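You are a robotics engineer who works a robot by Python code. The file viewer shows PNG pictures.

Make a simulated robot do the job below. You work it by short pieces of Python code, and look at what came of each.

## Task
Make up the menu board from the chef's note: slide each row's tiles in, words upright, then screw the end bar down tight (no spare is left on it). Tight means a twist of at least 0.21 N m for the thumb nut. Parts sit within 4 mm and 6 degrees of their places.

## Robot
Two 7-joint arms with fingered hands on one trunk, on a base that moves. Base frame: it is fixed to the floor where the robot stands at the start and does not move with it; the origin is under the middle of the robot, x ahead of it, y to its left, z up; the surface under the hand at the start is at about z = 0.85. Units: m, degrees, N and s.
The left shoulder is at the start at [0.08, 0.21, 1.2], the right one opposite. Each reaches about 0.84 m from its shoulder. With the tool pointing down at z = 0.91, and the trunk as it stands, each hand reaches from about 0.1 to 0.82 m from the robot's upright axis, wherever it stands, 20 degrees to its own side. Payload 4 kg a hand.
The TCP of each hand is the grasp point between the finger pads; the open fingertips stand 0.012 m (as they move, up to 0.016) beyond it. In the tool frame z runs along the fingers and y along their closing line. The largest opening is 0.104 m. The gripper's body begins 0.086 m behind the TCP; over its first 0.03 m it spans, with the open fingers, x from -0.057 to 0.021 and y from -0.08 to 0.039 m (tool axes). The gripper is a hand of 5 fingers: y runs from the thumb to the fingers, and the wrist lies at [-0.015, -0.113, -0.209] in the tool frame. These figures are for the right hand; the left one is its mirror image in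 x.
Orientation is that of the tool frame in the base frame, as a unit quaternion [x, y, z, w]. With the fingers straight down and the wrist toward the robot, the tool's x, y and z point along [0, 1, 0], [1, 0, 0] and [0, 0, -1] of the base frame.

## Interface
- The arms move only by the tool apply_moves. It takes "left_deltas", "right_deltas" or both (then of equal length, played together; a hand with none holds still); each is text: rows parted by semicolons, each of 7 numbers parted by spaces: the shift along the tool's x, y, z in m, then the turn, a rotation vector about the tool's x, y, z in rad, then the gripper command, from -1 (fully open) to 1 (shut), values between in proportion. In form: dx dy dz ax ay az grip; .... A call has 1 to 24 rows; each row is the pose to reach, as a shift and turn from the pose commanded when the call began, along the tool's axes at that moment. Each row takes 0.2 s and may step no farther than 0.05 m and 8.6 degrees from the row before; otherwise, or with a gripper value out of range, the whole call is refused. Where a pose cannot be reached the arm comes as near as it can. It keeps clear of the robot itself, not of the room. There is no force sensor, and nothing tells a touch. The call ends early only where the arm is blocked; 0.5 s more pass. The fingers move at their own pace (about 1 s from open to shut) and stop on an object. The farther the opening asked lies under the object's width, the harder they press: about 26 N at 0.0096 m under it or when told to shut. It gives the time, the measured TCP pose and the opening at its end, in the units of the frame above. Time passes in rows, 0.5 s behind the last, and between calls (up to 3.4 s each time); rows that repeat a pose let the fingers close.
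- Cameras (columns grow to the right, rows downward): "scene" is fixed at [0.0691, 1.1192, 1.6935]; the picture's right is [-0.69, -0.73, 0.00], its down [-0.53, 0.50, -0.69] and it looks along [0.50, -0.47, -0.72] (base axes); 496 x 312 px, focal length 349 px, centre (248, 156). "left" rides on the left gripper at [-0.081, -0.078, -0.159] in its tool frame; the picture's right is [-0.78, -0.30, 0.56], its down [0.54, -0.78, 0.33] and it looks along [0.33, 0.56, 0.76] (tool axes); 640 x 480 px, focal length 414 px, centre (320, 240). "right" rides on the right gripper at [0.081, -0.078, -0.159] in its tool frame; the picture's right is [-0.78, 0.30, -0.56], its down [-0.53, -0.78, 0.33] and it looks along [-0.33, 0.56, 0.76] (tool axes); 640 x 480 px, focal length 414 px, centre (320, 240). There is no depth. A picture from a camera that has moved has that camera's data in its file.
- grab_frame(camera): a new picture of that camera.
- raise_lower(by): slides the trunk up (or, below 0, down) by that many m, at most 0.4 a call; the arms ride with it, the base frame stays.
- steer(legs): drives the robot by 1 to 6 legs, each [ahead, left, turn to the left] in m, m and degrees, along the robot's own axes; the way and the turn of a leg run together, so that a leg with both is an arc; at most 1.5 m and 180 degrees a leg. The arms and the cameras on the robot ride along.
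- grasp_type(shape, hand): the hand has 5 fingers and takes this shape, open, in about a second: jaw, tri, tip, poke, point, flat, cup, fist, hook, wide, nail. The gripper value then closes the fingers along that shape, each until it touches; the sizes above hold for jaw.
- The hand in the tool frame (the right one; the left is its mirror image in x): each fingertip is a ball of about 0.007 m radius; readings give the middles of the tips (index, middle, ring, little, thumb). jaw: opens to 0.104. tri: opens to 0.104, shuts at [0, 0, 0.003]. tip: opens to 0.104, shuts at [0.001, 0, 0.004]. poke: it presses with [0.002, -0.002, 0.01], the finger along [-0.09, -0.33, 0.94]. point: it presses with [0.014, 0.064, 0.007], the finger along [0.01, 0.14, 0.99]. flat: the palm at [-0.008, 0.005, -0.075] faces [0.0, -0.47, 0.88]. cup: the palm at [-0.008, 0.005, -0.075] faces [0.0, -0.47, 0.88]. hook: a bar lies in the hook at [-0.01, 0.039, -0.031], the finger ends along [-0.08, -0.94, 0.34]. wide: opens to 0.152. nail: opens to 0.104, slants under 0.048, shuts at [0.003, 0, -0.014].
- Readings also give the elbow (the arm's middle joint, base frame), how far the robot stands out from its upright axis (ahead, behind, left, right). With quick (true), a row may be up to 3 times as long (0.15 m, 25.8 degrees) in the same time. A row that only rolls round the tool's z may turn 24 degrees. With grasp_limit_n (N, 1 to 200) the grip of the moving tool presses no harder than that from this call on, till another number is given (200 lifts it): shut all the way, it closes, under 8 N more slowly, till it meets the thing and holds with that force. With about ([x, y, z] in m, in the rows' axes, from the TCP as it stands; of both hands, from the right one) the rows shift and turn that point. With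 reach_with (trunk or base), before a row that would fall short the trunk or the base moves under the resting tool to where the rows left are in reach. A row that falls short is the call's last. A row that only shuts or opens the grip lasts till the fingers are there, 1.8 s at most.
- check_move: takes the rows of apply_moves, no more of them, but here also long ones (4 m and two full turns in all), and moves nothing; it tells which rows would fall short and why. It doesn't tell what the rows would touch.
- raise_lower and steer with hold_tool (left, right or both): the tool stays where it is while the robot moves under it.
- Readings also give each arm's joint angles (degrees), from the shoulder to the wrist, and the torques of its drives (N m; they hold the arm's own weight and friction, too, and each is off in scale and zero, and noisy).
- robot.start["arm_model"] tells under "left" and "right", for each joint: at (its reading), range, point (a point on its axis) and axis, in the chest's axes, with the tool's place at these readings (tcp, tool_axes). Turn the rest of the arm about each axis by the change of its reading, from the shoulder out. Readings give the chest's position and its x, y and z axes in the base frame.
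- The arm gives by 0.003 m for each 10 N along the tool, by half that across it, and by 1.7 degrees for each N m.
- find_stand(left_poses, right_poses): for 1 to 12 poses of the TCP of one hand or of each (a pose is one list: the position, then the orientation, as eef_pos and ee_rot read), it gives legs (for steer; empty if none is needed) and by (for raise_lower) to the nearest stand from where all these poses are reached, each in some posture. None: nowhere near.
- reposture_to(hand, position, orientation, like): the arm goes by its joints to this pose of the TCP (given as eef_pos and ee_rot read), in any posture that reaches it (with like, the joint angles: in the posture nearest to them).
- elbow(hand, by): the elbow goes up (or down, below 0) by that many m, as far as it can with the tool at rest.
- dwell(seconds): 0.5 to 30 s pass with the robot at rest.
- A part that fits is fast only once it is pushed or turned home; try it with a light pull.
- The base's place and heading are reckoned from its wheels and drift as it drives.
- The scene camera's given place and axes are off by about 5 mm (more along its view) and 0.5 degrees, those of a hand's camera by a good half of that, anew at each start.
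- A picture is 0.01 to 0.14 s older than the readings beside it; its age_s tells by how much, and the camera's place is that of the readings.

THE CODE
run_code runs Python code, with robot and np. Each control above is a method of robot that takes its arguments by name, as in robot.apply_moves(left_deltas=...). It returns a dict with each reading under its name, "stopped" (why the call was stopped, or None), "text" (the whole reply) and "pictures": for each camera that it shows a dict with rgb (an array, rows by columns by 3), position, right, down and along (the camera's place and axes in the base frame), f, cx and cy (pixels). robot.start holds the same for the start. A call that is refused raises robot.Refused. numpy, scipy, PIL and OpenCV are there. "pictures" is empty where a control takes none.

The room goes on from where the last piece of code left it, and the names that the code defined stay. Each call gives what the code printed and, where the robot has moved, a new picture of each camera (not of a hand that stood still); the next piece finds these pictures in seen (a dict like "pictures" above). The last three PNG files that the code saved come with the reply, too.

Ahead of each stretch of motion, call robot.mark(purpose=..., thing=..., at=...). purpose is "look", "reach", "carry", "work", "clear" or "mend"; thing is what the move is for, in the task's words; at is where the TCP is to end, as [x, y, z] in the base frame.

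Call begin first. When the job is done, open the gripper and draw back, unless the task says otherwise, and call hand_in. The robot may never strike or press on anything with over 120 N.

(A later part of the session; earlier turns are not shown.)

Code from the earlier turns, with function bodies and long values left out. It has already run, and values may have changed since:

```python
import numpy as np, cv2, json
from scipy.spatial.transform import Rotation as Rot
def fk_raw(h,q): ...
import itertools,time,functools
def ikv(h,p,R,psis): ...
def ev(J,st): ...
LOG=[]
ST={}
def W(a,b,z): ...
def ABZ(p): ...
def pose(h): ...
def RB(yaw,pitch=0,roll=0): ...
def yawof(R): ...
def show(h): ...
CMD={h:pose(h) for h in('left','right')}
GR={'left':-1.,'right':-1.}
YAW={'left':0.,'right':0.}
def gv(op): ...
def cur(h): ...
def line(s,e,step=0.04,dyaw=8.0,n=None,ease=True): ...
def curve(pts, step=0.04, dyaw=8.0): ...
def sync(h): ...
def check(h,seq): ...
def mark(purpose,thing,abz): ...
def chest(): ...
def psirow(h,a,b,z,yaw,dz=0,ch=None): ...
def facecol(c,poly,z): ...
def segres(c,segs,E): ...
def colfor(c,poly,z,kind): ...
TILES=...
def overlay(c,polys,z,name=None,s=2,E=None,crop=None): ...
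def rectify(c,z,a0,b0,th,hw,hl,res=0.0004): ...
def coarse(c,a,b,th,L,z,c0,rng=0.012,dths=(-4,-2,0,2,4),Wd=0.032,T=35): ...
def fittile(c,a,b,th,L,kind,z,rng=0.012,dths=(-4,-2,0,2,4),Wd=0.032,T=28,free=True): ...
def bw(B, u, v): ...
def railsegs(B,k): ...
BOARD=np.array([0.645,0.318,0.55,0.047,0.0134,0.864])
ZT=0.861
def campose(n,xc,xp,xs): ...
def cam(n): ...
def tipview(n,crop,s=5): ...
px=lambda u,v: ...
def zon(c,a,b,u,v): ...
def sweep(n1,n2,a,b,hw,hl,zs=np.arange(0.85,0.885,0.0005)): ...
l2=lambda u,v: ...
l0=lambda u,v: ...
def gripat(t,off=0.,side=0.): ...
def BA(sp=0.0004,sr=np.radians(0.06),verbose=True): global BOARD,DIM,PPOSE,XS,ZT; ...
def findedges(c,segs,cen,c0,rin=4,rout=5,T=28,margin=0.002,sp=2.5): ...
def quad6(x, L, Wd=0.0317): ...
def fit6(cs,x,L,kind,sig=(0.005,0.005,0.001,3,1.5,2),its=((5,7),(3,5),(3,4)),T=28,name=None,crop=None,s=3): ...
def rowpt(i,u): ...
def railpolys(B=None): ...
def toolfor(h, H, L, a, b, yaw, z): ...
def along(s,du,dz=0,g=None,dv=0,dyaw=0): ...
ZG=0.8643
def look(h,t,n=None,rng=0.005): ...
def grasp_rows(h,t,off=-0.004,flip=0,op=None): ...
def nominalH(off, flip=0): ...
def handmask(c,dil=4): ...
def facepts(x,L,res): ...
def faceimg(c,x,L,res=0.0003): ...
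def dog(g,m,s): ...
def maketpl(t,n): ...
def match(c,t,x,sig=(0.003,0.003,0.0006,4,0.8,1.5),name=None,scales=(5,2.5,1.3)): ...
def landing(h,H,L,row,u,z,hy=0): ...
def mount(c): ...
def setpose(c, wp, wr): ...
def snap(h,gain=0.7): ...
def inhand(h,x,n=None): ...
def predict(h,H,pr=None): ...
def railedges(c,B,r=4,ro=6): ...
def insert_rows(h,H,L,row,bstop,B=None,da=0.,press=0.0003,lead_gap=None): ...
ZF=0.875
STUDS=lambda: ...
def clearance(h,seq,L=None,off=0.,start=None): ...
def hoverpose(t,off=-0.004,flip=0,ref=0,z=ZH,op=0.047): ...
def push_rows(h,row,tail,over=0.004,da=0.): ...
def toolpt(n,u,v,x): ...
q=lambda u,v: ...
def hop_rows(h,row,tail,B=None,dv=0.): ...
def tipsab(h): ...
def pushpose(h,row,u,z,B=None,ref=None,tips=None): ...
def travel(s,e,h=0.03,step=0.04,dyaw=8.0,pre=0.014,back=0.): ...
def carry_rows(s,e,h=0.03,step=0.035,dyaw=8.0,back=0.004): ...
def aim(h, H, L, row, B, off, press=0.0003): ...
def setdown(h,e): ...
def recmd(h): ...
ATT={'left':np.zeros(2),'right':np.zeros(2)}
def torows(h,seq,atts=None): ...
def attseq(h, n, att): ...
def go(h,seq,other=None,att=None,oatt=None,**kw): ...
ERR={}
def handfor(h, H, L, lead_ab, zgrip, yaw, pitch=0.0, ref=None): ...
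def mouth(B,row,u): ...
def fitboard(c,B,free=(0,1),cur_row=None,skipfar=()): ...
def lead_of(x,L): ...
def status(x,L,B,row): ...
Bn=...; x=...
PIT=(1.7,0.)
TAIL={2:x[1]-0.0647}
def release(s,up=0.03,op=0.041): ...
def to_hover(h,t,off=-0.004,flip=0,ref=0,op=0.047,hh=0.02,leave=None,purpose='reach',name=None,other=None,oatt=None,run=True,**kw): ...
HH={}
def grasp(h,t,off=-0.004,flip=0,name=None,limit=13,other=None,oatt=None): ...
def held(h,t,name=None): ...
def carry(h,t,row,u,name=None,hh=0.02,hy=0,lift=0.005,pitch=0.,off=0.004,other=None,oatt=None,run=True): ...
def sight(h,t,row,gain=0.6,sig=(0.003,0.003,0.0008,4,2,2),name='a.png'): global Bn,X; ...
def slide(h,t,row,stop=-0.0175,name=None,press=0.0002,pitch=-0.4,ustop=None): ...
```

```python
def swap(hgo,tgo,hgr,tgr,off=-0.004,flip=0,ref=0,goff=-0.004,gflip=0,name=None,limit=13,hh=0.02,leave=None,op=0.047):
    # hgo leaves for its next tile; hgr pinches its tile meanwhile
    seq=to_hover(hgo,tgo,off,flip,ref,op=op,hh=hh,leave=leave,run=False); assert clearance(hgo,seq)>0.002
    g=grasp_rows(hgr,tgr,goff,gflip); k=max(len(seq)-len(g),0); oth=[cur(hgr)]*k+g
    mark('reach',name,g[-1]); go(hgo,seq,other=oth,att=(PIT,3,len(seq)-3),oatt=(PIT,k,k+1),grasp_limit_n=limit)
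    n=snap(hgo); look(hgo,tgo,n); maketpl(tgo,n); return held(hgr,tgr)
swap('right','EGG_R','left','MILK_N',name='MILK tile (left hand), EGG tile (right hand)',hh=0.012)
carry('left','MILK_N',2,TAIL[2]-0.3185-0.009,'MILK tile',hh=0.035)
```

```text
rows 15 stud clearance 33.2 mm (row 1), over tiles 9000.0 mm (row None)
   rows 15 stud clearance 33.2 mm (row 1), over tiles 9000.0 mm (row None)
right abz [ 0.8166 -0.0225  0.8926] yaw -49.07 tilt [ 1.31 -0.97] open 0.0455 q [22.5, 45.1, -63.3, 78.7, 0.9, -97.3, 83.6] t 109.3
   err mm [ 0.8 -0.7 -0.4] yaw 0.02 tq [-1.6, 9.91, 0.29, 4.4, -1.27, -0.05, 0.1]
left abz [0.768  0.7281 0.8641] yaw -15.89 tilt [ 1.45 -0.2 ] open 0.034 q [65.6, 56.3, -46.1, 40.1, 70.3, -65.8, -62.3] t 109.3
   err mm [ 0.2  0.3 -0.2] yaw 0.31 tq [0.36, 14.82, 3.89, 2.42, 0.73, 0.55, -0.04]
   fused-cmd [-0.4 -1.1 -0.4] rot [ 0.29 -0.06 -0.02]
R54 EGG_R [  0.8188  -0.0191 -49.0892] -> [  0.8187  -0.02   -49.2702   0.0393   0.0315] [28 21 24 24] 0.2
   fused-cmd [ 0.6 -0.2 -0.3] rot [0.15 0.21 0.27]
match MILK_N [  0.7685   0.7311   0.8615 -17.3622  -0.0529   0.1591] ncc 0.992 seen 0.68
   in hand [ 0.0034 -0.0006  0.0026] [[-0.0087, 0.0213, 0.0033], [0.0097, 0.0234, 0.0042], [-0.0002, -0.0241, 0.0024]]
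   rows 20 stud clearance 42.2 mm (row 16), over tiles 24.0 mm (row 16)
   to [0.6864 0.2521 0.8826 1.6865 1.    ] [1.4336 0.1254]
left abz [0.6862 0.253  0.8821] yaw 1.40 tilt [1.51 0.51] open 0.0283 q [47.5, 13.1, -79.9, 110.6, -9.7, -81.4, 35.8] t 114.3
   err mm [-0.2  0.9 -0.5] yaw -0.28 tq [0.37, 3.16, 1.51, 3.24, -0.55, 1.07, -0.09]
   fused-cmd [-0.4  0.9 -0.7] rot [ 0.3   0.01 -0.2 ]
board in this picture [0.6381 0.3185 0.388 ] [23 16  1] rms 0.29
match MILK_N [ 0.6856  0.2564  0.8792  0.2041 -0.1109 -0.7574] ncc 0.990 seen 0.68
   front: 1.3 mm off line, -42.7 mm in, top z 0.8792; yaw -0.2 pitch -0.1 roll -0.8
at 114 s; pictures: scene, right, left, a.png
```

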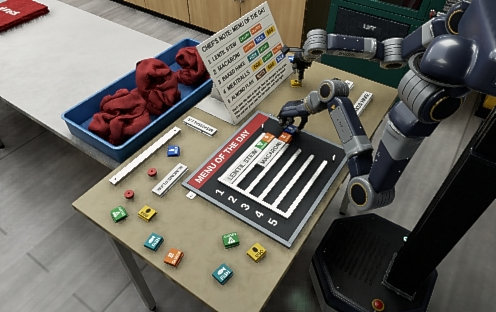

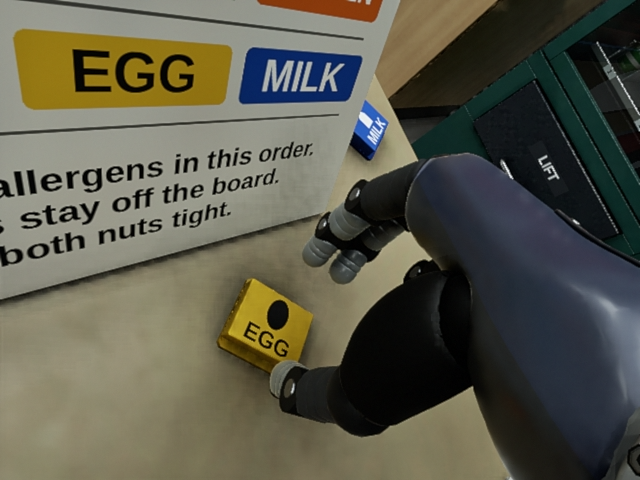

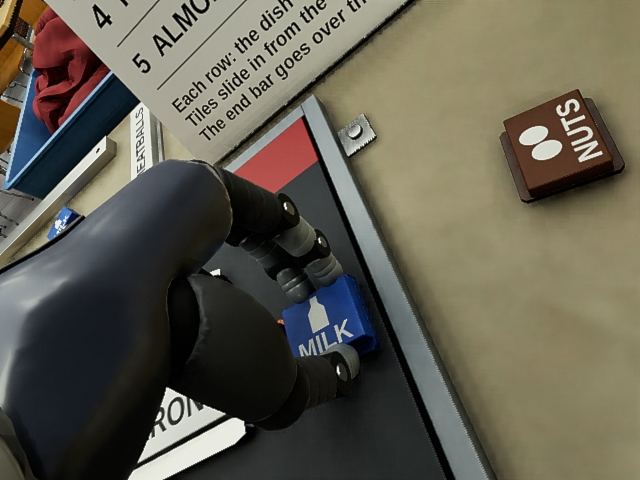

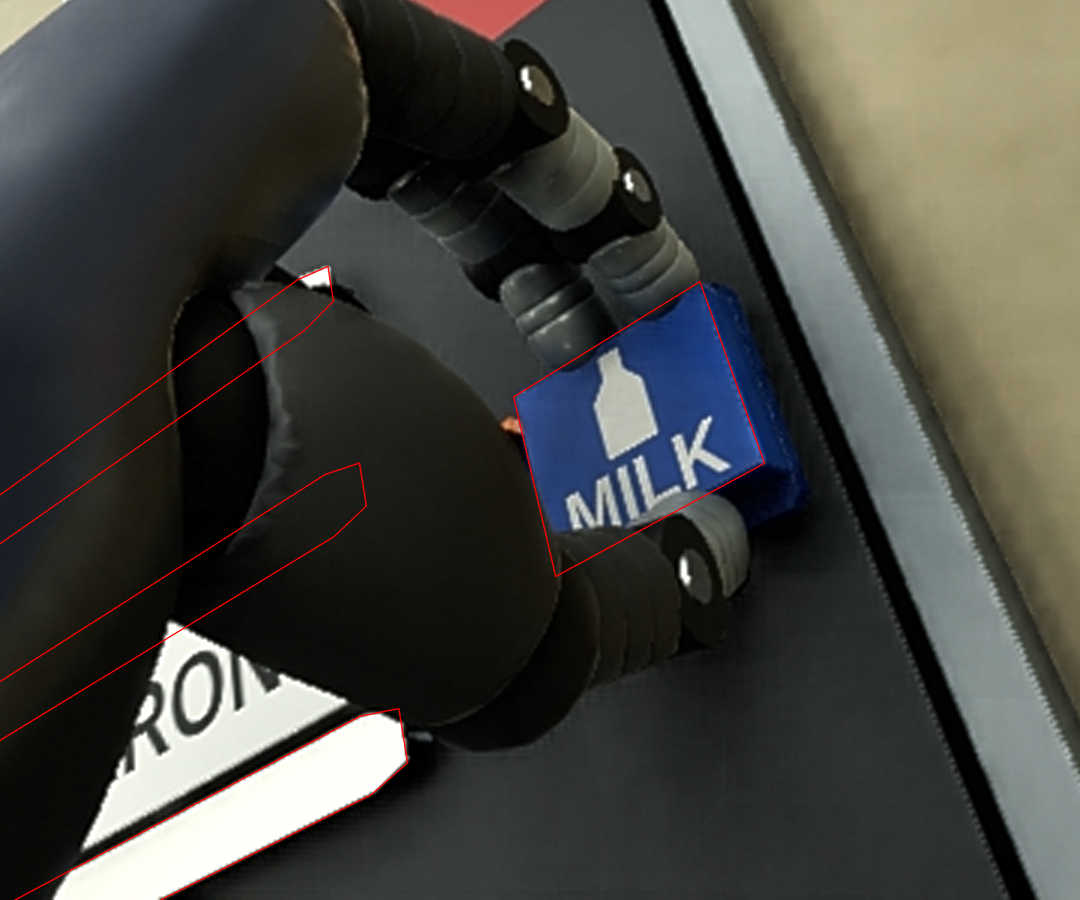

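```python
def slide(h,t,row,stop=-0.0175,name=None,press=0.0002,pitch=-0.4,stage=None):
    L=TILES[t][3]; s=cur(h); u=lead_of(X,L)[1]-mouth(Bn,row,0)[1]
    e,at=handfor(h,HH[h],L,mouth(Bn,row,u),ZF-press,BOARD[2],pitch); at=ATT[h]+np.clip(at-ATT[h],-2.5,2.5)
    print('   correction',((e-s)[:3]*1e3).round(1),'yaw %.2f'%(e[3]-s[3]),'att',at)
    du=mouth(Bn,row,0)[1]+stop-e[1]; seq=setdown(h,e); mark('work',name or t+' tile',along(e,du))
    if stage:
        d1=TAIL[row]-mouth(Bn,row,0)[1]-u+stage; seq+=line(seq[-1],along(e,d1),0.006,ease=False); go(h,seq,att=(at,0,1))
        if ERR[h][1]<-2.6: print('HELD UP'); return sight(h,t,row,0)
        seq=line(seq[-1],along(e,du-0.010),0.009,ease=False); att=None
    else: seq+=line(seq[-1],along(e,du-0.010),0.009,ease=False); att=(at,0,1)
    seq+=[along(e,du-0.005),along(e,du-0.0015),along(e,du)]; go(h,seq,att=att); n=sight(h,t,row,0)
    TAIL[row]=X[1]-(L-0.0005)/2; print('   tail %.1f mm from the mouth'%((TAIL[row]-mouth(Bn,row,0)[1])*1e3)); return n
def swap(hgo,tgo,hgr,tgr,off=-0.004,flip=0,ref=0,goff=-0.004,gflip=0,name=None,limit=13,hh=0.02,leave=None,op=0.047):
    seq=to_hover(hgo,tgo,off,flip,ref,op=op,hh=hh,leave=leave,run=False); assert clearance(hgo,seq)>0.002
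    g=grasp_rows(hgr,tgr,goff,gflip); g=g+[g[-1]]*3; k=max(len(seq)-len(g),0); oth=[cur(hgr)]*k+g
    mark('reach',name,g[-1]); go(hgo,seq,other=oth,att=(PIT,3,len(seq)-3),oatt=(PIT,k,k+1),grasp_limit_n=limit)
    n=snap(hgo); look(hgo,tgo,n); maketpl(tgo,n); return held(hgr,tgr)
slide('left','MILK_N',2,name='MILK tile',stage=0.010)
```

```text
correction [-1.3  0.  -4.4] yaw 0.20 att [ 2.2223 -0.0034]
left abz [0.6851 0.2719 0.877 ] yaw 2.08 tilt [ 2.26 -0.2 ] open 0.0283 q [62.9, 6.3, -87.7, 112.1, -11.5, -77.1, 27.7] t 115.7
   err mm [ 0.3  0.6 -0.8] yaw 0.32 tq [0.06, 1.75, 1.29, 2.69, -0.57, 0.94, -0.14]
left abz [0.6854 0.3017 0.8781] yaw 2.07 tilt [ 2.27 -0.04] open 0.0283 q [78.6, 12.2, -100.6, 113.8, -5.4, -75.8, 27.7] t 117.4
   err mm [0.8 0.3 0.3] yaw 0.31 tq [0.16, 1.43, 2.18, 2.45, -0.51, 0.8, -0.13]
board in this picture [0.6391 0.3177 0.388 ] [23 30  0] rms 0.29
match MILK_N [ 0.685   0.3056  0.8748  1.1071  0.1656 -0.0507] ncc 0.989 seen 0.68
   front: -0.3 mm off line, 7.3 mm in, top z 0.8748; yaw 0.7 pitch 0.2 roll -0.1
   tail -32.2 mm from the mouth
at 117 s; pictures: scene, left, a.png
```

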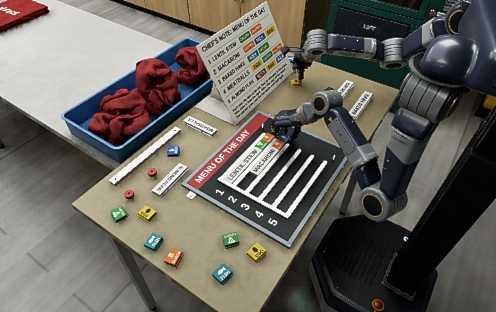

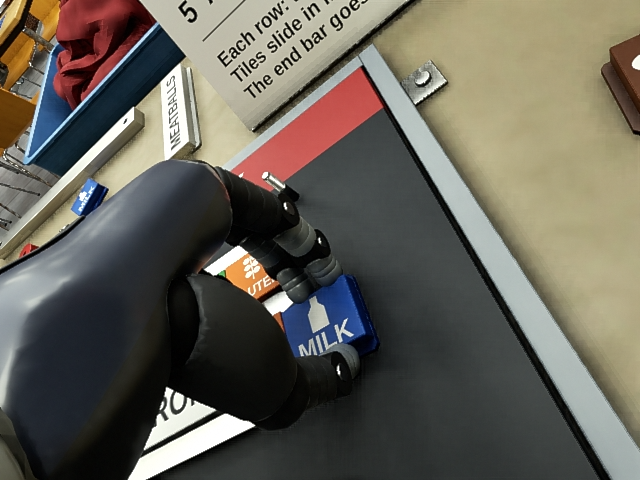

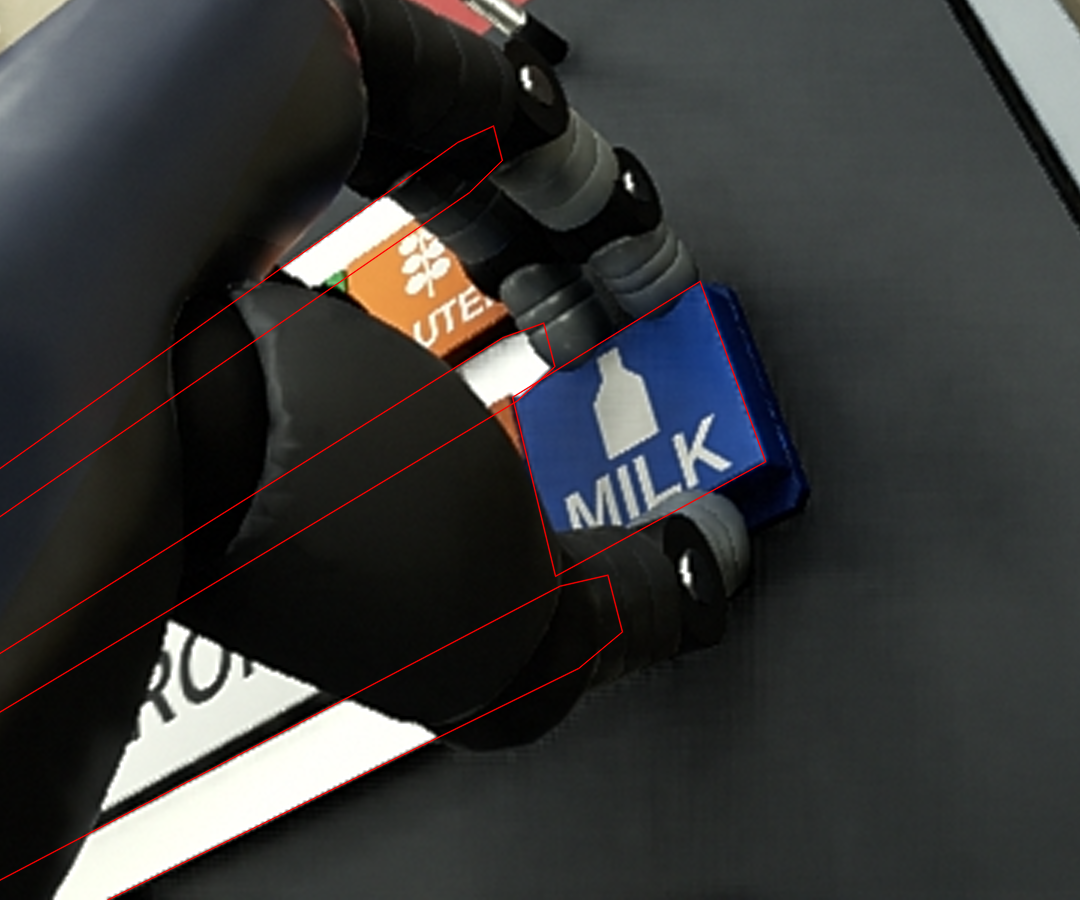

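```python
TILES['FISH_N']=[0.573,0.800,-10,0.04,'teal']; TILES['EGG_N']=[0.533,0.702,-12,0.04,'yellow']; TILES['GLU_2']=[0.704,0.835,13,0.04,'orange']
TILES['HAKE'][:3]=TILES['HAKE2'][:3]
JC={'MEAT':('left',[(0.995,0.405,-90),(0.594,0.21,180),(0.594,0.3,180),(0.594,0.21,180,0.91)]),
'FLAN':('left',[(0.89,0.675,3),(0.548,0.21,180),(0.548,0.29,180),(0.548,0.21,180,0.91)]),
'MILKF':('left',[(0.963,0.552,40),(0.548,0.25,0),(0.548,0.3,-17),(0.548,0.27,0,0.92)]),
'GLU2':('left',[(0.704,0.835,13),(0.594,0.25,0)]),
'CELF':('left',[(0.92,0.822,71)]),
'EGGF':('left',[(0.856,0.775,-88)]),
'EGGN':('left',[(0.533,0.70,-12)]),
'NUTS':('right',[(0.7147,0.13,76),(0.548,0.25,0),(0.548,0.3,0)]),
'BAR':('left',[(1.03,0.608,0),(0.64,0.30,-90)]),
'NUT':('left',[(0.95,0.76,0),(0.77,0.30,0,0.89),(0.506,0.3,0,0.89)]),
'HAKE':('right',[(0.548,-0.085,0),(0.64,0.17,0),(0.64,0.3,0)]),
'FISH':('left',[(0.573,0.80,-10)]),
'CELN':('left',[(0.613,0.708,143)]),
'CELNf':('left',[(0.613,0.708,-37),(0.64,0.25,180),(0.64,0.31,197)])}
rB=[]
for st in itertools.product((0.26,0.28,0.30,0.32),(0.35,0.4,0.45,0.5),(-45,-35,-25,-15),(0.0,0.03,0.06)):
    e=ev(JC,st); v=sorted([max(e['CELN'],e['CELNf'])]+[x for k,x in e.items() if k[:4]!='CELN']); rB.append((v[0]+0.3*v[1],st,e))
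for a0 in (0.26,0.28,0.30,0.32):
    for r in sorted([r for r in rB if r[1][0]==a0],key=lambda r:-r[0])[:3]: print(r)
```

```text
(-0.4, (0.26, 0.45, -35, 0.03), {'MEAT': 2, 'FLAN': 31, 'MILKF': 17, 'GLU2': 25, 'CELF': 29, 'EGGF': 15, 'EGGN': 5, 'NUTS': 11, 'BAR': 25, 'NUT': 9, 'HAKE': 35, 'FISH': -1, 'CELN': 8, 'CELNf': -6})
(-0.4, (0.26, 0.5, -35, 0.0), {'MEAT': 2, 'FLAN': 25, 'MILKF': 17, 'GLU2': 21, 'CELF': 28, 'EGGF': 16, 'EGGN': 3, 'NUTS': 7, 'BAR': 27, 'NUT': 14, 'HAKE': 31, 'FISH': -1, 'CELN': 17, 'CELNf': -10})
(-1.8, (0.26, 0.45, -35, 0.06), {'MEAT': -3, 'FLAN': 29, 'MILKF': 17, 'GLU2': 24, 'CELF': 27, 'EGGF': 13, 'EGGN': 4, 'NUTS': 9, 'BAR': 23, 'NUT': 9, 'HAKE': 34, 'FISH': 4, 'CELN': 8, 'CELNf': -3})
(5.5, (0.28, 0.5, -35, 0.03), {'MEAT': 7, 'FLAN': 25, 'MILKF': 19, 'GLU2': 26, 'CELF': 31, 'EGGF': 14, 'EGGN': 4, 'NUTS': 10, 'BAR': 28, 'NUT': 12, 'HAKE': 31, 'FISH': 5, 'CELN': 18, 'CELNf': -7})
(3.8, (0.28, 0.45, -35, 0.06), {'MEAT': 7, 'FLAN': 30, 'MILKF': 15, 'GLU2': 23, 'CELF': 30, 'EGGF': 15, 'EGGN': 6, 'NUTS': 13, 'BAR': 26, 'NUT': 8, 'HAKE': 35, 'FISH': 2, 'CELN': 7, 'CELNf': -6})
(0.3, (0.28, 0.5, -35, 0.06), {'MEAT': 4, 'FLAN': 24, 'MILKF': 20, 'GLU2': 25, 'CELF': 32, 'EGGF': 15, 'EGGN': 1, 'NUTS': 7, 'BAR': 27, 'NUT': 13, 'HAKE': 29, 'FISH': 0, 'CELN': 16, 'CELNf': -9})
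(4.2, (0.3, 0.5, -35, 0.06), {'MEAT': 10, 'FLAN': 25, 'MILKF': 17, 'GLU2': 17, 'CELF': 35, 'EGGF': 13, 'EGGN': 4, 'NUTS': 12, 'BAR': 30, 'NUT': 10, 'HAKE': 31, 'FISH': 3, 'CELN': 14, 'CELNf': -7})
(3.1, (0.3, 0.5, -35, 0.03), {'MEAT': 13, 'FLAN': 27, 'MILKF': 18, 'GLU2': 22, 'CELF': 30, 'EGGF': 11, 'EGGN': 7, 'NUTS': 14, 'BAR': 31, 'NUT': 10, 'HAKE': 32, 'FISH': 1, 'CELN': 16, 'CELNf': -5})
(0.6, (0.3, 0.4, -25, 0.06), {'MEAT': 6, 'FLAN': 32, 'MILKF': 13, 'GLU2': 21, 'CELF': 28, 'EGGF': 13, 'EGGN': 0, 'NUTS': 17, 'BAR': 25, 'NUT': 5, 'HAKE': 30, 'FISH': 2, 'CELN': 5, 'CELNf': -4})
(9.1, (0.32, 0.5, -35, 0.06), {'MEAT': 15, 'FLAN': 26, 'MILKF': 15, 'GLU2': 9, 'CELF': 34, 'EGGF': 10, 'EGGN': 7, 'NUTS': 16, 'BAR': 32, 'NUT': 8, 'HAKE': 32, 'FISH': 7, 'CELN': 12, 'CELNf': -3})
(1.3, (0.32, 0.5, -25, 0.03), {'MEAT': 10, 'FLAN': 22, 'MILKF': 19, 'GLU2': 11, 'CELF': 33, 'EGGF': 20, 'EGGN': 1, 'NUTS': 14, 'BAR': 30, 'NUT': 15, 'HAKE': 29, 'FISH': 1, 'CELN': 20, 'CELNf': -11})
(0.8999999999999999, (0.32, 0.4, -25, 0.06), {'MEAT': 12, 'FLAN': 34, 'MILKF': 10, 'GLU2': 18, 'CELF': 31, 'EGGF': 17, 'EGGN': 3, 'NUTS': 12, 'BAR': 28, 'NUT': 3, 'HAKE': 28, 'FISH': 0, 'CELN': 6, 'CELNf': -6})
at 117 s; pictures: none, as the robot has not moved
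```

```python
def look(h,t,n=None,rng=0.005,dths=(-4,-2,0,2,4)):
    n=n or snap(h)
    if t in ROUGH: rng,dths=0.012,range(-10,11,2); ROUGH.discard(t)
    r=fittile(cam(n),*TILES[t],ZT,rng=rng,dths=dths); x=r[0]; print(n,t,np.round(TILES[t][:3],4),'->',x,r[2],round(r[3],2)); TILES[t][:3]=list(x[:3]); return n
ROUGH={'EGG_N','FISH_N','GLU_2','FISH_F'}; TILES['EGG_N'][:2]=[0.535,0.702]; TILES['FISH_F']=[0.778,0.829,8,0.04,'teal']
sq=to_hover('left','EGG_N',run=False); check('left',sq+[np.r_[sq[-1][:2],ZG,sq[-1][3:]]])
swap('left','EGG_N','right','EGG_R',name='EGG tiles',hh=0.02)
```

```text
rows 17 stud clearance 33.9 mm (row 1), over tiles 18.8 mm (row 4)
left hand would fall short: row 13, 14, 15, 16, 17 (row 13: the arm would meet the robot's body; short by 0.027 m and 1.0 degrees; another posture of the arm reaches the last pose; with reach_with the robot looks for a place from which the rows are in reach)
left fingertips at the last pose, as now bent (base frame): [[0.391, 0.787, 0.86], [0.391, 0.805, 0.861], [0.364, 0.821, 0.929], [0.363, 0.833, 0.933], [0.349, 0.796, 0.86]]
   rows 17 stud clearance 33.9 mm (row 1), over tiles 18.8 mm (row 4)
   rows 17 stud clearance 33.9 mm (row 1), over tiles 18.8 mm (row 4)
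left abz [0.559  0.6299 0.9146] yaw -9.48 tilt [ 1.59 -0.72] open 0.0469 q [106.7, 102.9, -132.5, 103.3, 150.1, -15.7, -69.8] t 122.1
   err mm [ 24.8 -68.2  21.6] yaw 2.52 tq [0.03, 11.24, 5.67, -0.9, 0.16, 0.5, -0.02]
right abz [ 0.8162 -0.0242  0.8642] yaw -49.01 tilt [ 1.12 -1.13] open 0.0455 q [22.4, 42.9, -64.3, 75.6, -0.6, -93.5, 85.0] t 122.1
   err mm [ 0.6 -1.7 -0.1] yaw 0.26 tq [-1.95, 9.89, -0.01, 3.99, -1.16, -0.09, 0.0]
   fused-cmd [ 25.2 -68.7  21.4] rot [-0.44 -0.07  2.5 ]
L58 EGG_N [  0.535   0.702 -12.   ] -> [  0.5268   0.7184 -10.0517   0.0385   0.032 ] [ 0 17  5 14] 0.08
   fused-cmd [ 0.  -1.6  0.2] rot [0.14 0.1  0.16]
match EGG_R [  0.8194  -0.0204   0.8616 -49.3528   0.0985  -0.2278] ncc 0.995 seen 0.96
   in hand [0.0048 0.0001 0.0028] [[0.009, 0.03, 0.0041], [-0.0091, 0.0307, 0.0035], [-0.0005, -0.0313, 0.0032]]
at 122 s; pictures: scene, right, left
```

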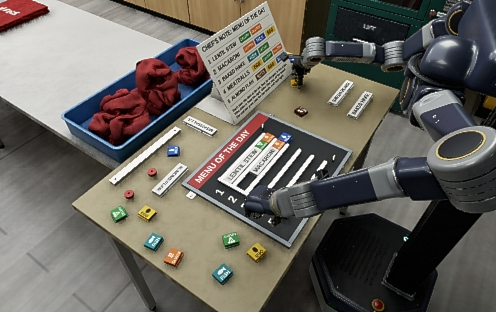

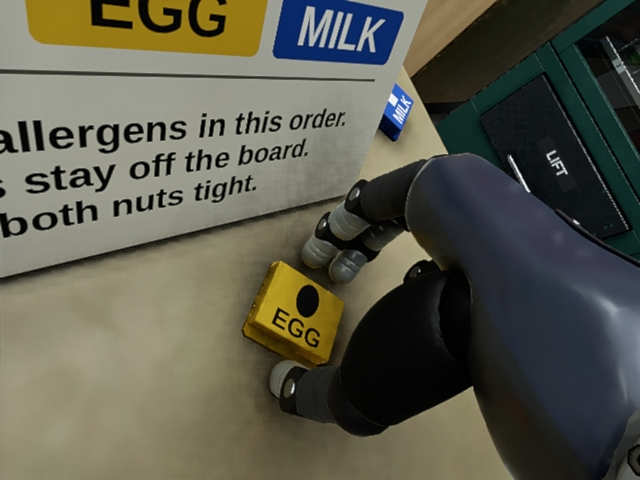

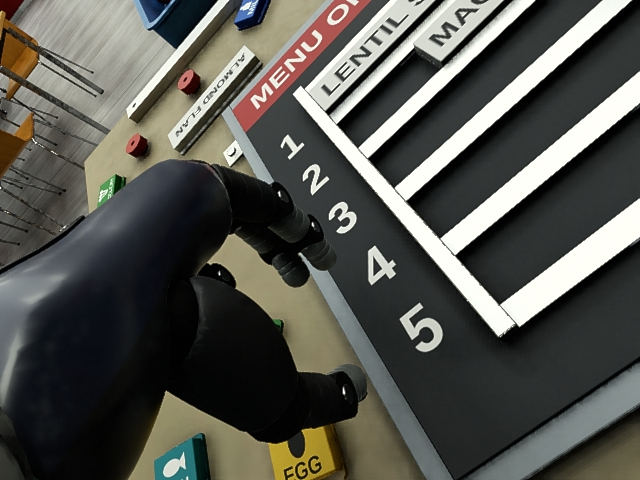

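```python
print({k:v for k,v in LOG[-1][1].items() if k not in ('text',) and not k.startswith(('left_','right_'))}); print(LOG[-1][1]['text'][:400]); print(ST['left_elbow'],ABZ(ST['left_elbow']))
sync('left'); n=snap('left'); YAW['left']=yawof(CMD['left'][1]); GR['right']=gv(0.047)
TILES['EGG_N'][:3]=[0.535,0.702,-12]; ROUGH.add('EGG_N'); look('left','EGG_N',n); look('left','FISH_N',n)
def psinow(h):
    c,A=chest(); p,R=pose(h); ps=np.arange(-90,181,1.); r=ikv(h,A.T@(p-c),A.T@R,ps); return ps[np.argmin(np.linalg.norm(c+r[2]@A.T-ST[h+'_elbow'],axis=1))]
print(psinow('left'),psinow('right'))
for p in [(0.559,0.63,0.915,-9.5),(0.535,0.70,0.893,-12),(0.535,0.70,0.864,-12),(0.6,0.5,0.92,-5),(0.685,0.26,0.88,0)]: print(p,psirow('left',*p))
```

```text
{'stopped': None, 'time': 122.1, 'left hand out of reach, approached as far as the arm can': "row 13 (row 13: the arm would meet the robot's body; short by 0.015 m and 0.0 degrees)", "left joints allow a turn about the tool's z of": [160.0, 0.0], "right joints allow a turn about the tool's z of": [90.0, -180.0], 'trunk travel left (down, up)': [-0.625, 0.215], 'robot x, y, heading': [0.2054, 0.2091, 12.5], 'stands out': [0.619, 0.27, 0.555, 0.377], 'chest position': [0.2071, 0.2112, 1.2497], 'chest axes': [[0.976, 0.2176, -0.0018], [-0.2176, 0.976, -0.0011], [0.0015, 0.0015, 1.0]]}
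time: 122.1
left_eef_pos: [0.4107, 0.7352, 0.9146]
left_ee_rot: [0.689, 0.725, 0.008, 0.013]
left_opening: 0.0469
left_shape: tri
left_fingertips: [[-0.0091, 0.0298, 0.0041], [0.0074, 0.0301, 0.0025], [0.0248, -0.0073, -0.0559], [0.036, -0.0078, -0.0621], [0.0001, -0.0312, 0.0027]]
left_joint angles: [106.7, 102.9, -132.5, 103.3, 150.1, -15.7, -69.8]
left_joint torques: [0.03, 11.24, 5.67, -0.9, 0
[0.0835, 0.6735, 1.3289] [0.2262 0.6399 1.3289]
   fused-cmd [ 0.4 -0.5 -0.2] rot [ 0.01 -0.07 -0.01]
L60 EGG_N [  0.535   0.702 -12.   ] -> [ 0.5274  0.7031 -9.5763  0.0397  0.032 ] [ 8 20  0 11] 0.35
L60 FISH_N [  0.573   0.8   -10.   ] -> [ 0.572   0.7983 -7.2367  0.0397  0.032 ] [17 15  0  5] 0.17
129.0 42.0
(0.559, 0.63, 0.915, -9.5) 00....0012|2340......|...........0
(0.535, 0.7, 0.893, -12) 1000000112|34420.....|............
(0.535, 0.7, 0.864, -12) 2211112233|45420.....|...........0
(0.6, 0.5, 0.92, -5) 4333334455|6.........|.....0012344
(0.685, 0.26, 0.88, 0) 5544444469|9999999999|999999987643
at 122 s; pictures: none, as the robot has not moved
```

```python
def qfor(h,a,b,z,yaw,psi,at=(0,0)):
    c,A=chest(); r=ikv(h,A.T@(W(a,b,z)-c),A.T@RB(yaw,*at),np.array([float(psi)])); return r[0][0],r[1][0],ABZ(c+A@r[2][0])
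def preview(h,q1,n=9):
    c,A=chest(); q0=np.array(ST[h+'_joint angles'])
    for t in np.linspace(0,1,n):
        p,R,pts,_=fk_raw(h,q0+(q1-q0)*t); print(ABZ(c+A@p).round(3),'elbow',ABZ(c+A@pts[3]).round(3),'wrist',ABZ(c+A@pts[5]).round(3),'z',ABZ((A@R)[:,2]).round(2))
e=hoverpose('EGG_N',z=0.93); print(e)
q,m,el=qfor('left',*e[:4],0,PIT); print(q,m,el); preview('left',q)
print(qfor('left',e[0],e[1],ZG,e[3],0,PIT))
```

```text
[ 0.5267  0.6991  0.93   -9.5763  0.0962]
[  76.2775   27.5391    0.       91.2623   41.4446 -109.7114  -68.3266] 5.288646533098699 [0.3521 0.4873 0.9739]
[0.557 0.628 0.916] elbow [0.226 0.643 1.33 ] wrist [0.441 0.663 1.121] z [ 0.03 -0.01 -1.  ]
[0.641 0.569 0.962] elbow [0.239 0.657 1.277] wrist [0.509 0.645 1.146] z [ 0.2  -0.03 -0.98]
[0.693 0.538 1.014] elbow [0.257 0.662 1.222] wrist [0.553 0.631 1.183] z [ 0.36 -0.02 -0.93]
[0.725 0.539 1.062] elbow [0.277 0.655 1.168] wrist [0.572 0.63  1.221] z [ 0.48  0.04 -0.87]
[0.737 0.572 1.097] elbow [0.298 0.638 1.117] wrist [0.568 0.644 1.249] z [ 0.56  0.14 -0.82]
[0.725 0.626 1.106] elbow [0.318 0.611 1.071] wrist [0.546 0.669 1.258] z [ 0.55  0.24 -0.8 ]
[0.685 0.682 1.078] elbow [0.335 0.576 1.031] wrist [0.511 0.699 1.241] z [ 0.44  0.29 -0.85]
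[0.617 0.714 1.014] elbow [0.347 0.534 0.999] wrist [0.466 0.724 1.199] z [ 0.25  0.22 -0.94]
[0.527 0.7   0.931] elbow [0.353 0.488 0.975] wrist [0.412 0.734 1.137] z [ 0.03 -0.   -1.  ]
(array([  76.2626,   21.8944,    0.    ,   85.1229,   39.3572, -100.7138,  -76.2231]), np.float64(14.286228009441146), array([0.3456, 0.4604, 0.9634]))
at 122 s; pictures: none, as the robot has not moved
```

```python
def short(r): return [f'{k}: {v}' for k,v in r.items() if 'out of reach' in k or 'short' in k or 'blocked' in k]
def upd(r):
    for k,v in r.items():
        if k not in('pictures','text'): ST[k]=v
    if r.get('stopped') or short(r): print('STOPPED:',r['stopped'],short(r))
    return r
class Halt(Exception): pass
def go(h,seq,other=None,att=None,oatt=None,force=False,**kw):
    o='left' if h=='right' else 'right'; r=None; S={h:list(seq)}
    if other is not None:
        n=max(len(seq),len(other)); S={h:list(seq)+[seq[-1]]*(n-len(seq)),o:list(other)+[other[-1]]*(n-len(other))}
    n=len(S[h]); AT={k:attseq(k,n,att if k==h else oatt) for k in S}
    ii=list(range(n)) if n<=24 else [int(round(i)) for i in np.linspace(0,n-1,24)]
    ck=robot.check_move(**{k+'_deltas':torows(k,[v[i] for i in ii],[AT[k][i] for i in ii]) for k,v in S.items()})
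    if 'every row is in reach' not in ck['text']:
        print('CHECK:',ck['text'].split('\n')[0][:500])
        if not force: raise Halt('check failed; nothing moved')
    nch=int(np.ceil(n/24)); sz=int(np.ceil(n/nch))
    for i in range(0,n,sz):
        ch={k:v[i:i+sz] for k,v in S.items()}
        r=upd(robot.apply_moves(**{k+'_deltas':torows(k,v,AT[k][i:i+sz]) for k,v in ch.items()},**kw))
        for k,v in ch.items():
            a,b,z,yaw,g=v[-1]; ATT[k]=AT[k][i:i+sz][-1].copy(); CMD[k]=(W(a,b,z),RB(yaw,*ATT[k])); GR[k]=g; YAW[k]=yaw
        LOG.append((ch,{k:v for k,v in r.items() if k!='pictures'}))
        if r.get('stopped') or short(r):
            for k in ch: sync(k); show(k)
            raise Halt('move ended early')
    for k in S:
        show(k); ERR[k]=(ABZ(pose(k)[0])-ABZ(CMD[k][0]))*1000; print('   err mm',ERR[k].round(1),'yaw %.2f'%((yawof(pose(k)[1])-YAW[k]+180)%360-180),'tq',ST[k+'_joint torques'],'elbow',ABZ(ST[k+'_elbow']).round(2))
    return r
def repost(h,e,psi,at=PIT):
    q,m,el=qfor(h,*e[:4],psi,at); R=RB(e[3],*at)
    r=upd(robot.reposture_to(hand=h,position=[float(x) for x in W(*e[:3])],orientation=[float(x) for x in Rot.from_matrix(R).as_quat()],like=[float(x) for x in q]))
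    CMD[h]=(W(*e[:3]),R); ATT[h]=np.array(at,float); YAW[h]=e[3]; show(h); print(ABZ(ST[h+'_elbow']))
mark('mend','EGG tile',e); repost('left',e,0)
n=snap('left'); look('left','EGG_N',n); maketpl('EGG_N',n)
```

```text
left abz [0.526  0.6977 0.9293] yaw -9.56 tilt [ 1.62 -0.15] open 0.0469 q [77.1, 27.0, -0.7, 92.0, 41.8, -109.8, -68.3] t 126.5
[0.3525 0.4877 0.977 ]
   fused-cmd [-0.2 -1.4 -0.7] rot [0.05 0.12 0.07]
L61 EGG_N [ 0.5274  0.7031 -9.5763] -> [ 0.5339  0.7005 -9.5424  0.0395  0.0315] [24 20 24 19] 0.16
at 126 s; pictures: scene, left
```

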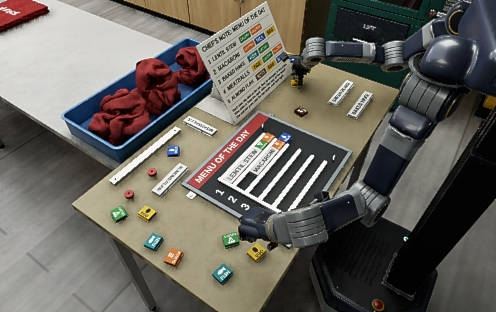

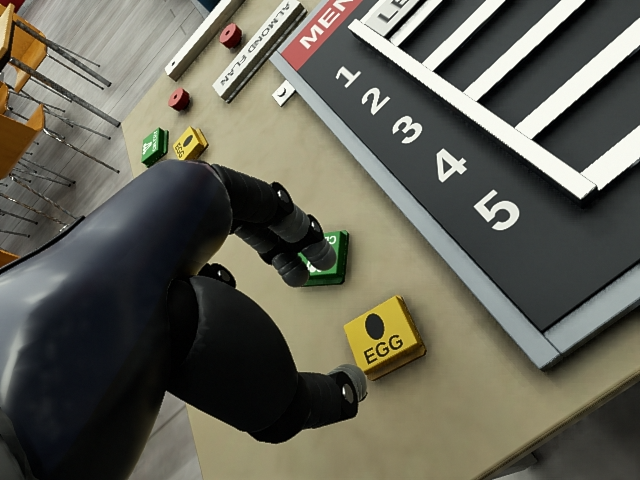

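```python
def grasp_rows(h,t,off=-0.004,flip=0,op=None):
    s=cur(h); e=hoverpose(t,off,flip,s[3],ZG); g=s[4] if op is None else gv(op); seq=[]
    if s[2]>ZG+0.036: seq=line(s,np.r_[e[:2],ZG+0.03,e[3],g],0.016,ease=False)
    return seq+[np.r_[e[:2],ZG+dz,e[3],g] for dz in (0.017,0.007,0.002,0)]+[np.r_[e[:4],1.]]
gL=grasp_rows('left','EGG_N'); s=cur('right'); print(s); gR=[s]*(len(gL)-1)+[np.r_[s[:4],1.]]
mark('reach','EGG tiles',gL[-1]); go('left',gL,other=gR,grasp_limit_n=13)
held('left','EGG_N'); held('right','EGG_R')
e,at=handfor('left',HH['left'],0.04,mouth(BOARD,2,TAIL[2]-0.3185-0.009),ZF+0.005,BOARD[2],0,ref=0); s=cur('left')
p=along(e,-0.004,0.014)
seq=[np.r_[s[:2],s[2]+0.005,s[3:]],np.r_[s[:2],s[2]+0.016,s[3:]]]
seq+=curve([seq[-1],[s[0]+0.02,s[1],0.93,s[3],1],[0.72,0.62,0.92,-5,1],[0.70,0.40,0.92,0,1],np.r_[p[:2],0.93,p[3],1],p],0.038)+[along(e,-0.0016,0.005),e]
clearance('left',seq,0.04,0.004); check('left',seq);
```

```text
[  0.8156  -0.0234   0.8644 -49.1919   0.0962]
left abz [0.5331 0.6983 0.8644] yaw -9.56 tilt [ 1.53 -0.21] open 0.0268 q [76.4, 21.5, -1.1, 85.8, 39.6, -100.3, -75.3] t 129.8
   err mm [-0.2  1.8  0.1] yaw -0.02 tq [0.04, 9.02, 1.02, 2.69, 0.87, 0.25, -0.03] elbow [0.35 0.46 0.97]
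right abz [ 0.8165 -0.0237  0.864 ] yaw -49.01 tilt [ 1.12 -1.13] open 0.025 q [22.3, 42.9, -64.3, 75.5, -0.6, -93.4, 85.1] t 129.8
   err mm [ 0.8 -0.3 -0.4] yaw 0.18 tq [-2.65, 9.23, 0.66, 3.66, -1.07, -0.08, 0.1] elbow [ 0.5  -0.14  1.03]
   fused-cmd [-0.4  1.6  0.2] rot [0.05 0.21 0.05]
match EGG_N [  0.5323   0.7015   0.8615 -10.1374   0.5762  -1.0206] ncc 0.953 seen 0.67
   in hand [ 0.004  -0.0015  0.0029] [[-0.009, 0.0183, 0.0039], [0.0094, 0.0197, 0.0045], [-0.0004, -0.0218, 0.0042]]
   fused-cmd [ 0.  -0.3 -0.1] rot [0.09 0.04 0.1 ]
match EGG_R [  0.8181  -0.0196   0.8616 -46.0382  -0.1742  -0.2034] ncc 0.991 seen 0.79
   in hand [ 0.0044 -0.0015  0.0027] [[0.009, 0.018, 0.0034], [-0.0083, 0.0204, 0.0036], [-0.0005, -0.024, 0.0029]]
   rows 19 stud clearance 46.9 mm (row 16), over tiles 24.0 mm (row 15)
every row is in reach
left fingertips at the last pose, as now bent (base frame): [[0.637, 0.39, 0.881], [0.634, 0.408, 0.881], [0.602, 0.417, 0.944], [0.599, 0.427, 0.95], [0.595, 0.389, 0.881]]
at 130 s; pictures: scene, right, left
```

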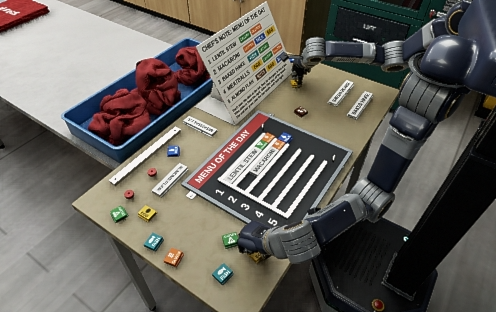

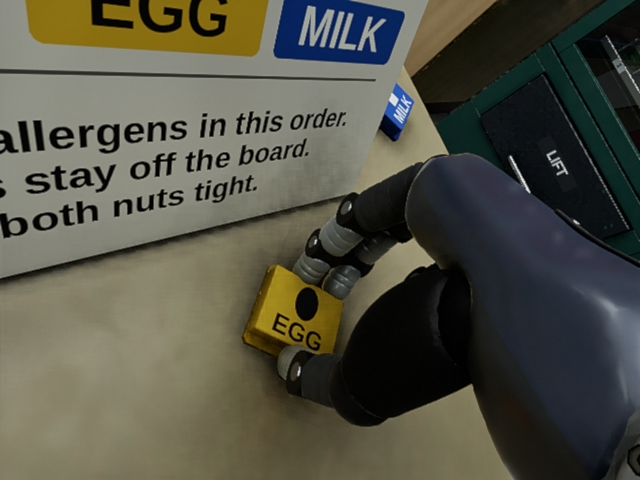

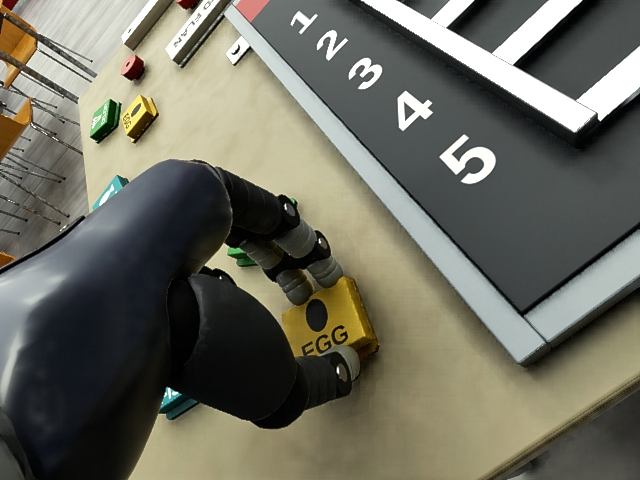

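```python
s=cur('right'); sR=[s+[0,0,0.005,0,0],s+[0,0,0.016,0,0]]; sR+=line(sR[-1],[0.79,-0.045,0.94,-20,1],0.02,6)
mark('carry','EGG tile',e); go('left',seq,att=(at,2,len(seq)-3),other=sR); sight('left','EGG_N',2)
```

```text
left abz [0.6877 0.251  0.8851] yaw 0.62 tilt [ 2.8  -0.53] open 0.0266 q [13.4, 3.0, -38.4, 111.6, -14.3, -77.4, 24.7] t 134.7
   err mm [ 0.5 -1.7  2.1] yaw -0.41 tq [0.24, 4.62, 0.58, 3.14, -0.35, 1.18, -0.05] elbow [0.32 0.38 0.95]
right abz [ 0.7904 -0.0418  0.9392] yaw -20.26 tilt [ 1.52 -0.87] open 0.0249 q [41.7, 44.0, -69.3, 98.1, 11.0, -88.3, 53.8] t 134.7
   err mm [ 0.4  3.2 -0.8] yaw -0.26 tq [-2.7, 7.96, 0.98, 4.0, -1.07, 0.38, 0.12] elbow [ 0.47 -0.19  1.03]
   fused-cmd [ 0.9 -1.5  2.1] rot [ 0.   -0.16 -0.39]
board in this picture [0.6383 0.3181 0.388 ] [25 13  3] rms 0.33
match EGG_N [ 0.6862  0.2555  0.8808  1.6815  1.8371 -0.8463] ncc 0.931 seen 0.67
   front: 1.2 mm off line, -43.1 mm in, top z 0.8814; yaw 1.3 pitch 1.8 roll -0.8
at 135 s; pictures: scene, right, left, a.png
```

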